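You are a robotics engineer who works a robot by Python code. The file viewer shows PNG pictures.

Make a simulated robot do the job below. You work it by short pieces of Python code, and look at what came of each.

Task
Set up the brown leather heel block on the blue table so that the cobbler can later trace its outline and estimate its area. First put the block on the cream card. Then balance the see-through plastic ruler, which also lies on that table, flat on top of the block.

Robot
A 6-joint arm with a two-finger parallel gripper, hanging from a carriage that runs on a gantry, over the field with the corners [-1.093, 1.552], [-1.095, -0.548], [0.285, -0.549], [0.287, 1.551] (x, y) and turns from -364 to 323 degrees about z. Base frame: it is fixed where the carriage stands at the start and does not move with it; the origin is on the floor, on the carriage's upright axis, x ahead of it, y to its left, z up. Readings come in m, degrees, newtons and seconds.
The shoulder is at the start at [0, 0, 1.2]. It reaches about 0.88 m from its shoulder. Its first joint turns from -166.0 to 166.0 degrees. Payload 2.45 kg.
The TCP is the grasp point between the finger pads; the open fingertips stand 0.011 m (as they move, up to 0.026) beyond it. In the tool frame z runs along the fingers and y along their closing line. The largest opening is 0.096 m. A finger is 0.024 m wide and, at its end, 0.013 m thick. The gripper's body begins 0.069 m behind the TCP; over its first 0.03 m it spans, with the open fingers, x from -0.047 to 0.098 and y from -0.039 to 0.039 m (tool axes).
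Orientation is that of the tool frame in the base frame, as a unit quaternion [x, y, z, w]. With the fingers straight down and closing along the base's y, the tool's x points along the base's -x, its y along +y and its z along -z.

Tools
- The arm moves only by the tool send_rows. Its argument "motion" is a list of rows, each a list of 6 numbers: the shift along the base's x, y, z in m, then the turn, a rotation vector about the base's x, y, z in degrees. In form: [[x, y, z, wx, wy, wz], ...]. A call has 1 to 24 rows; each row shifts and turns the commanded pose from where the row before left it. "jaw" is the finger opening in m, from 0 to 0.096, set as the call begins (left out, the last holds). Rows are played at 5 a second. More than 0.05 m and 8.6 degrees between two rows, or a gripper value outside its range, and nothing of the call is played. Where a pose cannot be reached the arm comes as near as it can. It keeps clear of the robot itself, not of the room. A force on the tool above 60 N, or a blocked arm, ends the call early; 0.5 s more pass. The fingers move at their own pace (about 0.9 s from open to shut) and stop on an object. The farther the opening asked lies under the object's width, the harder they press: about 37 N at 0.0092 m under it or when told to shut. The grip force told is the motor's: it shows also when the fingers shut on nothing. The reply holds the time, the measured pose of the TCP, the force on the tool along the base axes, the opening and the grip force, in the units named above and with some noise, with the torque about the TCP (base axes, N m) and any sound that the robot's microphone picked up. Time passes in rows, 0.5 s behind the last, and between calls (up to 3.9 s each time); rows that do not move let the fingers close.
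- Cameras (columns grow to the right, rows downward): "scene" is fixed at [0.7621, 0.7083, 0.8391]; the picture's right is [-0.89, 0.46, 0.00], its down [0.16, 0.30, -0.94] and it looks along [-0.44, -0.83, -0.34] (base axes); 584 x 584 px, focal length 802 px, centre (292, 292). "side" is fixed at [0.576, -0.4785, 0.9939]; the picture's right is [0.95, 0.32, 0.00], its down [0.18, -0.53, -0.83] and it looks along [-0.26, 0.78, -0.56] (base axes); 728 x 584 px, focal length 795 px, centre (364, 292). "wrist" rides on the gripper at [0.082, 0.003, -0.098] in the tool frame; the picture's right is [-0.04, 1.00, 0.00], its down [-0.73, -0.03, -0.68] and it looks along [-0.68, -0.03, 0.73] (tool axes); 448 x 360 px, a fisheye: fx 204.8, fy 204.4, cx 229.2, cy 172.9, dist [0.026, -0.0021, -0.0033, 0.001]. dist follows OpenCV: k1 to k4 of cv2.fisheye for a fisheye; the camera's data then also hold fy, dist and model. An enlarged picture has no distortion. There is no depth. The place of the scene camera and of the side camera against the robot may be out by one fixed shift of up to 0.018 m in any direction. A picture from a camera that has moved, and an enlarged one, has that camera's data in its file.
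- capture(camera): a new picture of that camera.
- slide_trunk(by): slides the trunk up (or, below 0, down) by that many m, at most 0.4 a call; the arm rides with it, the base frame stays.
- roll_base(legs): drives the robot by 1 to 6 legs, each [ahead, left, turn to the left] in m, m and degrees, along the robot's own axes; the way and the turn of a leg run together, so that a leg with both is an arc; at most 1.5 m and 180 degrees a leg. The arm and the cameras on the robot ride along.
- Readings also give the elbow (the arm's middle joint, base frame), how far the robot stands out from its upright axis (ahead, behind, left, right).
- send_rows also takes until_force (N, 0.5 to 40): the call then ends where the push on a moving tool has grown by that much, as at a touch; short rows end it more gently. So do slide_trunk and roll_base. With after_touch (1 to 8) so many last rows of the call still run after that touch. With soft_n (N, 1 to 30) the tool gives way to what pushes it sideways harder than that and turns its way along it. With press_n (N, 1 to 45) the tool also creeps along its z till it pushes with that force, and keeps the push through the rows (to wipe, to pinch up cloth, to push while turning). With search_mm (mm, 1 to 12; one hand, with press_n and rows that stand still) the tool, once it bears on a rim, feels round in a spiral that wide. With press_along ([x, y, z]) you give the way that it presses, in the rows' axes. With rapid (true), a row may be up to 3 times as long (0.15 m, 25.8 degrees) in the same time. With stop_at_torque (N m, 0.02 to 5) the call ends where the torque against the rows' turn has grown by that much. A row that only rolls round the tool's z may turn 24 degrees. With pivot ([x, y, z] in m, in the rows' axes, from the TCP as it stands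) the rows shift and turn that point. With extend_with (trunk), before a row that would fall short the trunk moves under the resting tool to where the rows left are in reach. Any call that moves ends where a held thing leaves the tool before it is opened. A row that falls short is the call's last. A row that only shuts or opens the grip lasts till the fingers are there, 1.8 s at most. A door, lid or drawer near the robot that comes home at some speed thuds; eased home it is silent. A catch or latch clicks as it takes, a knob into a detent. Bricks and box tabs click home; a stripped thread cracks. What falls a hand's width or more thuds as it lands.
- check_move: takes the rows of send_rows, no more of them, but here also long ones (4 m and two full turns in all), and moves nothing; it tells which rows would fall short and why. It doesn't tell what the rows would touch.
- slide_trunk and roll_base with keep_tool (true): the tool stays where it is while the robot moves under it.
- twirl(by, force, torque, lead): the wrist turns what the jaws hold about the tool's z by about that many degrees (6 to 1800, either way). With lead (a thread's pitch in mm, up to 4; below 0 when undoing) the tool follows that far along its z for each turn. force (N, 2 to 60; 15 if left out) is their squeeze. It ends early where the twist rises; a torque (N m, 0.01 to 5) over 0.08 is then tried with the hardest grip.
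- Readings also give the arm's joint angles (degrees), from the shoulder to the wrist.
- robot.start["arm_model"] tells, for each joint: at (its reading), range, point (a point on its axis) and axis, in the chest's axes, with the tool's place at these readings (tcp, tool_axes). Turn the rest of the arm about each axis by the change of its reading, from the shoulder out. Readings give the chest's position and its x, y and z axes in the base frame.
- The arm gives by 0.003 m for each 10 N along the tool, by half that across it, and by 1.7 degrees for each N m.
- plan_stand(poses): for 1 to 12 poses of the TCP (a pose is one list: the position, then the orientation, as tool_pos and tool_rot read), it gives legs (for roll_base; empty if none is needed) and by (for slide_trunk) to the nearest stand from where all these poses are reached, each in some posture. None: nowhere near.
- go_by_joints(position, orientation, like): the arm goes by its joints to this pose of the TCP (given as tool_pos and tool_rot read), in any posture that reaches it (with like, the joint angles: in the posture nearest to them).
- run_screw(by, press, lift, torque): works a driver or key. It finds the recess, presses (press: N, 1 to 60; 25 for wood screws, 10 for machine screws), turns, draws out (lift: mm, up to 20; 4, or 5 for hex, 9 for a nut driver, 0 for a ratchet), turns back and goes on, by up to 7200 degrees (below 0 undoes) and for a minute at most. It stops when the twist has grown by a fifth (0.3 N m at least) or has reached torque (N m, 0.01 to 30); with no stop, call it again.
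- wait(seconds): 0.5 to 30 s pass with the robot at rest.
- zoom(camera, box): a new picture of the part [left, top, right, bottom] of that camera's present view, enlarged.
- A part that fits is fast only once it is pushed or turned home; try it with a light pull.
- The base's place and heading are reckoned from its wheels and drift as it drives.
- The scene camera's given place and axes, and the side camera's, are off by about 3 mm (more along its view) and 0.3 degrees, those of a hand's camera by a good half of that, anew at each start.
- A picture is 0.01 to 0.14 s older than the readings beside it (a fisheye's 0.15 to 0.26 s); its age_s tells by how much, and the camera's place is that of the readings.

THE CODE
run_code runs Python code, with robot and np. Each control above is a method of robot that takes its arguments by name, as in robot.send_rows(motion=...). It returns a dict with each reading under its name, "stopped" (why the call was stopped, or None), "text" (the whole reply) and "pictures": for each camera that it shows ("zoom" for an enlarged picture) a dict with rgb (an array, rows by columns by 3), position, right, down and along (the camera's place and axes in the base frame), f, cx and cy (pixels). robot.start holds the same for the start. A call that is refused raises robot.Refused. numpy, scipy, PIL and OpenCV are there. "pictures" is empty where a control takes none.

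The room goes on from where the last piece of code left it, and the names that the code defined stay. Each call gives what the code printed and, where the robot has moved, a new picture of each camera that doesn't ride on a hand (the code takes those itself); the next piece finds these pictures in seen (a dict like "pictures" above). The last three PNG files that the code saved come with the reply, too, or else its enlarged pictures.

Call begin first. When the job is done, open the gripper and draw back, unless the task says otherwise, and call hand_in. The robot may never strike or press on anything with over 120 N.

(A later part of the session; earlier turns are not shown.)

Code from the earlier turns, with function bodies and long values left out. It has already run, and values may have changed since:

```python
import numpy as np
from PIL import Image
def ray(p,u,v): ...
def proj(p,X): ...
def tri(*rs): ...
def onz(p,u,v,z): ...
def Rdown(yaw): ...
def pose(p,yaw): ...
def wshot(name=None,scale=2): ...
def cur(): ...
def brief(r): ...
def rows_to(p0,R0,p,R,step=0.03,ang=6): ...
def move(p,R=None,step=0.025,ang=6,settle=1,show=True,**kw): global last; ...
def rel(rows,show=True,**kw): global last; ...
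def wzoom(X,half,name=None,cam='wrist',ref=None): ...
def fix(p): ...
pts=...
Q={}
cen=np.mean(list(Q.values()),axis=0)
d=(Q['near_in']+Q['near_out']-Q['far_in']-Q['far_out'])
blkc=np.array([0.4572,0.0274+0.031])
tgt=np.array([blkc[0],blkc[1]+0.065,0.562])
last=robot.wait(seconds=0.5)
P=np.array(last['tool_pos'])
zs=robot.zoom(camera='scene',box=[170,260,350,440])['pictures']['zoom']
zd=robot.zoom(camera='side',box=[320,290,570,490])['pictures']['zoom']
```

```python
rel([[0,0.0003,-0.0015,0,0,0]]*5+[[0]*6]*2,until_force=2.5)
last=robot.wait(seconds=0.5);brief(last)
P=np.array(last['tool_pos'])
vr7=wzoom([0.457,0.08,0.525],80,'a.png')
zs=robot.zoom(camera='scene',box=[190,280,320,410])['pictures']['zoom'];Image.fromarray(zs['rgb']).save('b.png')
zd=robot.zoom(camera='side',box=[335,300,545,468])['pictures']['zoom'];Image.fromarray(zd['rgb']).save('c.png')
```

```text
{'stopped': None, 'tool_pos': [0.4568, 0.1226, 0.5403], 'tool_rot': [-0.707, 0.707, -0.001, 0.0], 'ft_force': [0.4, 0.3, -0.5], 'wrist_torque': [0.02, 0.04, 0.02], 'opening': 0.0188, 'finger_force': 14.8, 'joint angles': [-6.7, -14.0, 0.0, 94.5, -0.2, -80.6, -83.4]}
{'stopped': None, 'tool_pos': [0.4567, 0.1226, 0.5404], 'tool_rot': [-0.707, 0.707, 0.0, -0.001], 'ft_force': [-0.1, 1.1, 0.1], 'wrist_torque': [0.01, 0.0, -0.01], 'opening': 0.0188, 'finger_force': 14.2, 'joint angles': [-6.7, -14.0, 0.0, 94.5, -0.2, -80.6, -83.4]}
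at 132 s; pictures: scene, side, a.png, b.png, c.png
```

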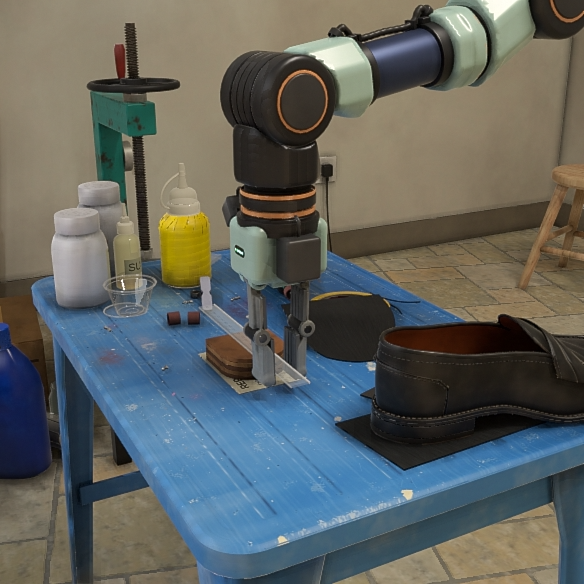

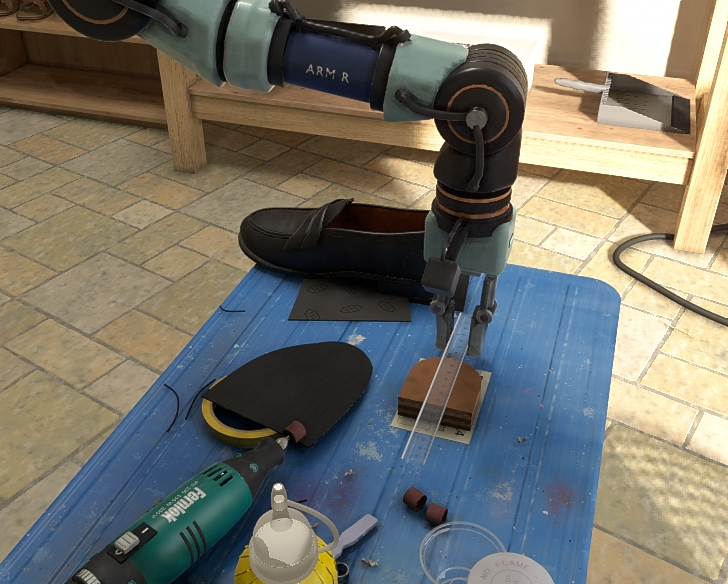

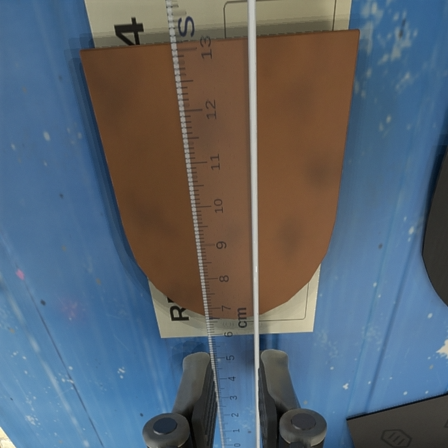

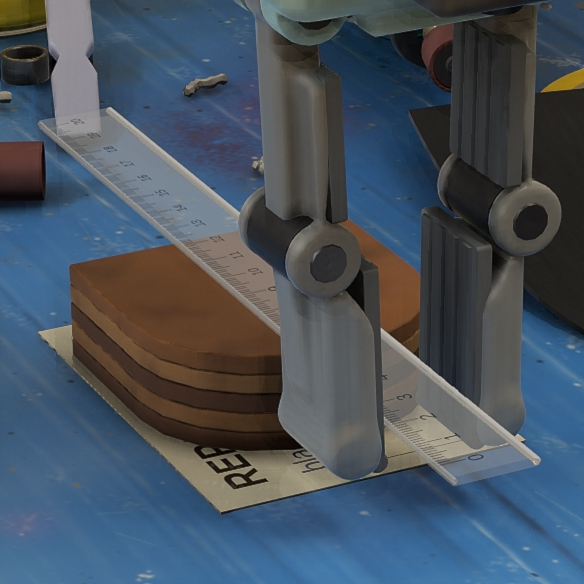

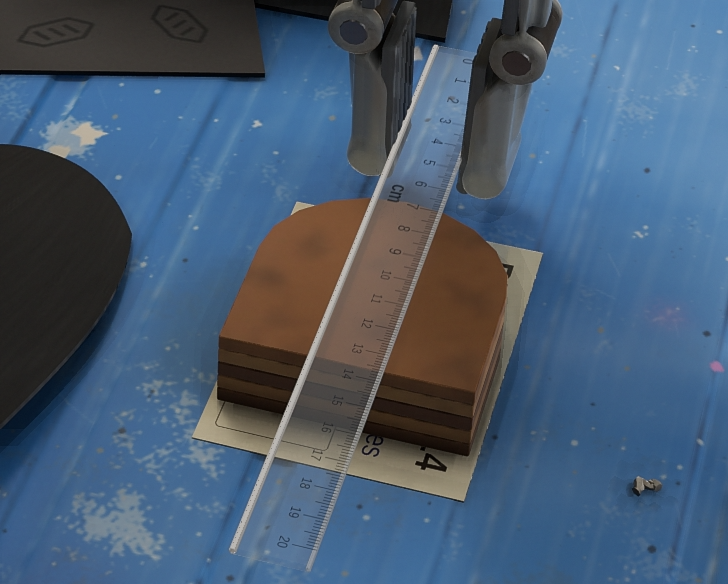

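```python
rel([[0,0,-0.0004,0,0,0]]*3+[[0]*6]*3,until_force=2)
zs=robot.zoom(camera='scene',box=[190,280,320,410])['pictures']['zoom'];Image.fromarray(zs['rgb']).save('a.png')
rel([[0]*6]*4,jaw=0.023)
rel([[0]*6]*3,jaw=0.045)
zs=robot.zoom(camera='scene',box=[190,280,320,410])['pictures']['zoom'];Image.fromarray(zs['rgb']).save('b.png')
zd=robot.zoom(camera='side',box=[335,300,545,468])['pictures']['zoom'];Image.fromarray(zd['rgb']).save('c.png')
```

```text
{'stopped': None, 'tool_pos': [0.456, 0.1243, 0.5398], 'tool_rot': [-0.707, 0.707, 0.0, -0.001], 'ft_force': [0.3, -0.1, -1.7], 'wrist_torque': [-0.01, -0.01, 0.0], 'opening': 0.0188, 'finger_force': 14.4, 'joint angles': [-6.8, -14.1, 0.0, 94.4, -0.2, -80.4, -83.3]}
{'stopped': None, 'tool_pos': [0.4561, 0.1243, 0.5398], 'tool_rot': [-0.707, 0.707, 0.0, -0.001], 'ft_force': [0.6, 0.2, -0.3], 'wrist_torque': [0.0, 0.02, -0.03], 'opening': 0.0227, 'finger_force': 0.1, 'joint angles': [-6.8, -14.1, 0.0, 94.4, -0.2, -80.4, -83.3]}
{'stopped': None, 'tool_pos': [0.4561, 0.1243, 0.5398], 'tool_rot': [-0.707, 0.707, 0.0, -0.001], 'ft_force': [0.3, 0.5, -0.8], 'wrist_torque': [0.03, 0.01, -0.01], 'opening': 0.0448, 'finger_force': 0.0, 'joint angles': [-6.8, -14.1, 0.0, 94.4, -0.2, -80.4, -83.3]}
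at 136 s; pictures: scene, side, a.png, b.png, c.png
```

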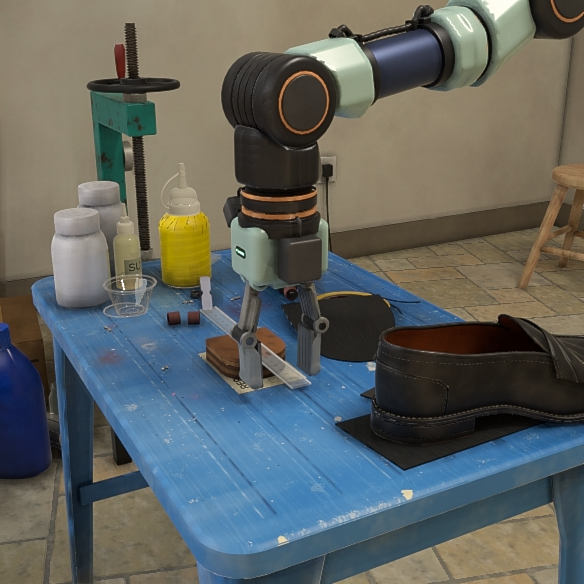

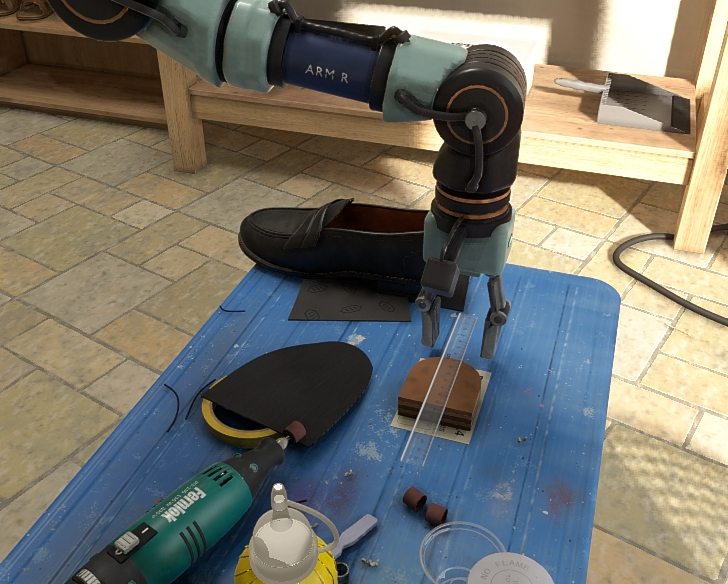

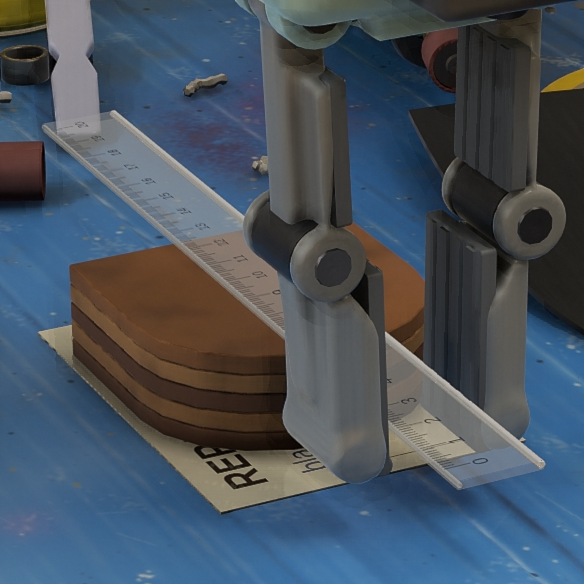

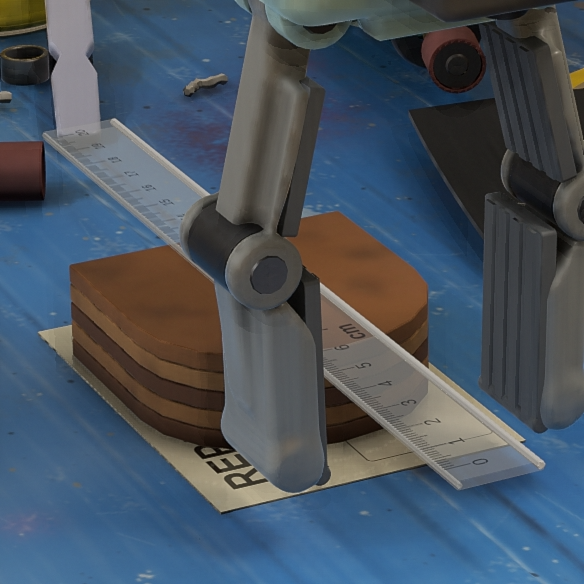

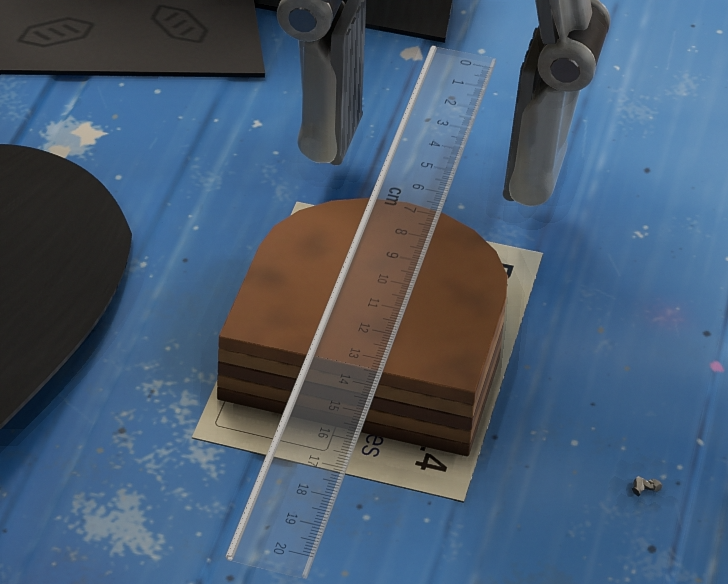

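```python
rel([[0,0,0.005,0,0,0]]*4+[[0,0,0.015,0,0,0]]*4,jaw=0.06)
move([0.50,0.13,0.69],Rdown(90),step=0.02,settle=1,jaw=0.096)
last=robot.wait(seconds=5);print(last['text'])
vf=wzoom([0.457,0.06,0.52],65,'a.png')
zs=robot.zoom(camera='scene',box=[190,280,320,410])['pictures']['zoom'];Image.fromarray(zs['rgb']).save('b.png')
zd=robot.zoom(camera='side',box=[335,300,545,468])['pictures']['zoom'];Image.fromarray(zd['rgb']).save('c.png')
for k,(a,b) in {'far_in':((113,121),(230,558)),'far_out':((45,136),(306,577)),'near_in':((542,467),(433,47)),'near_out':((461,488),(493,61))}.items():
    print(k,tri(ray(fix(zs),*a),ray(fix(zd),*b))[0])
```

```text
{'stopped': None, 'tool_pos': [0.456, 0.1238, 0.6195], 'tool_rot': [-0.707, 0.707, -0.001, 0.0], 'ft_force': [1.3, 0.4, -0.7], 'wrist_torque': [-0.03, -0.02, -0.01], 'opening': 0.0601, 'finger_force': 0.0, 'joint angles': [-6.8, -16.0, 0.0, 111.0, -0.2, -95.0, -83.4]}
{'stopped': None, 'tool_pos': [0.5001, 0.1307, 0.6894], 'tool_rot': [-0.706, 0.708, 0.002, 0.0], 'ft_force': [0.8, 0.1, -0.8], 'wrist_torque': [-0.04, -0.01, -0.03], 'opening': 0.096, 'finger_force': 0.0, 'joint angles': [-6.8, -7.5, 0.0, 116.9, 0.1, -109.8, -83.3]}
clock: 144.5
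tool_pos: [0.5001, 0.1306, 0.6891]
tool_rot: [-0.707, 0.707, 0.003, -0.003]
ft_force: [-1.2, -0.5, 0.5]
mean force: [-0.03, -0.06, -0.07]
wrist_torque: [-0.02, -0.01, -0.01]
opening: 0.096
finger_force: 0.1
joint angles: [-6.8, -7.5, 0.0, 116.9, 0.1, -109.7, -83.3]
elbow: [0.2049, 0.0968, 0.8458]
trunk travel left (down, up): [-0.154, 0.448]
robot x, y, heading: [0.2142, 0.0965, -0.2]
stands out: [0.355, 0.094, 0.118, 0.109]
chest position: [0.2149, 0.0971, 1.2004]
chest axes: [[1.0, -0.0012, 0.0], [0.0012, 1.0, 0.0], [0.0, 0.0, 1.0]]
far_in [ 0.4485 -0.0472  0.5251]
far_out [ 0.4662 -0.0468  0.5245]
near_in [0.4473 0.1637 0.5246]
near_out [0.4649 0.1634 0.524 ]
at 145 s; pictures: scene, side, a.png, b.png, c.png
```

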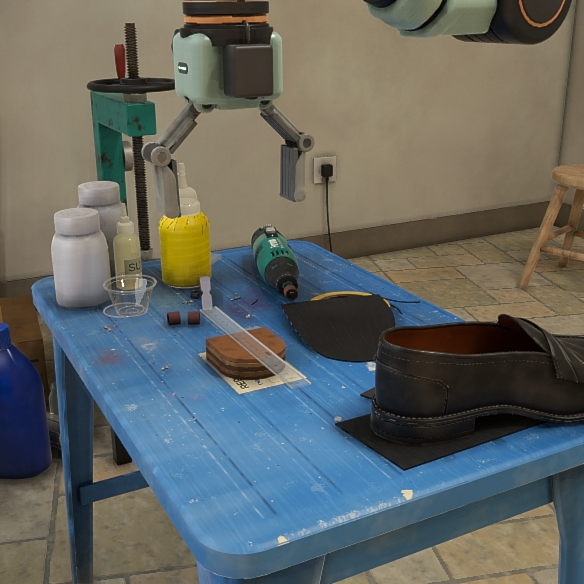

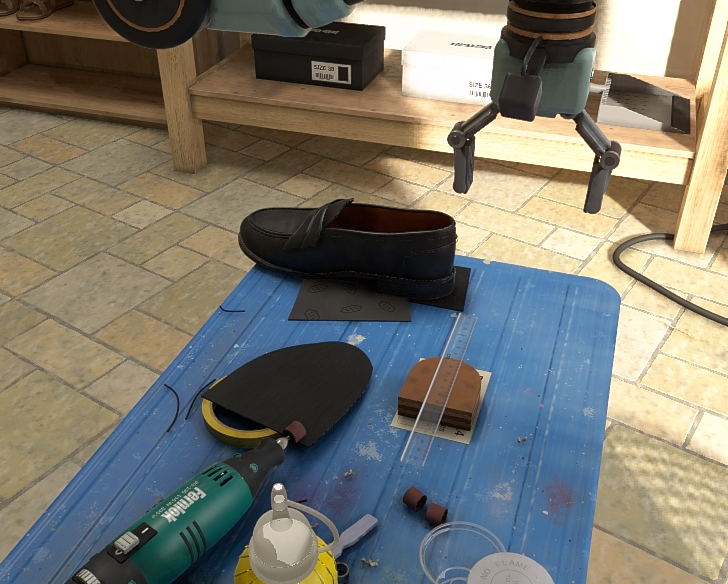

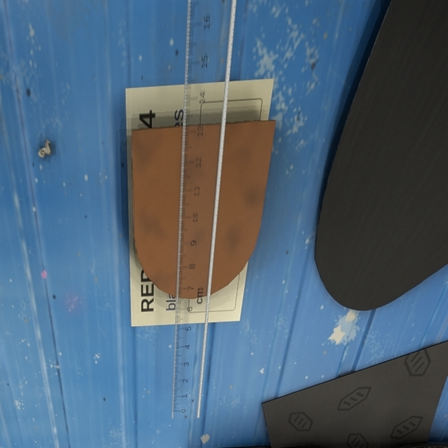

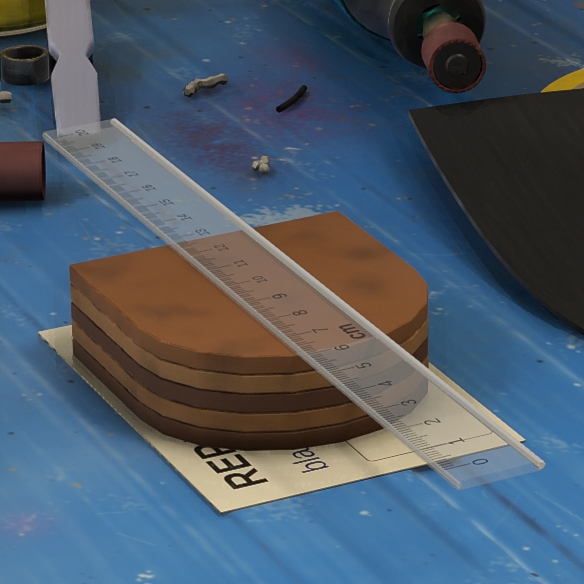

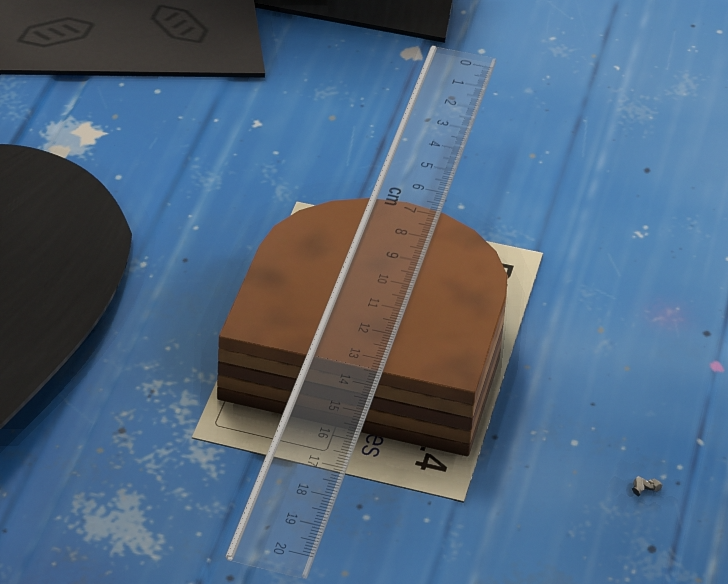

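Request:
hand_in()

```text
Handed in.
```

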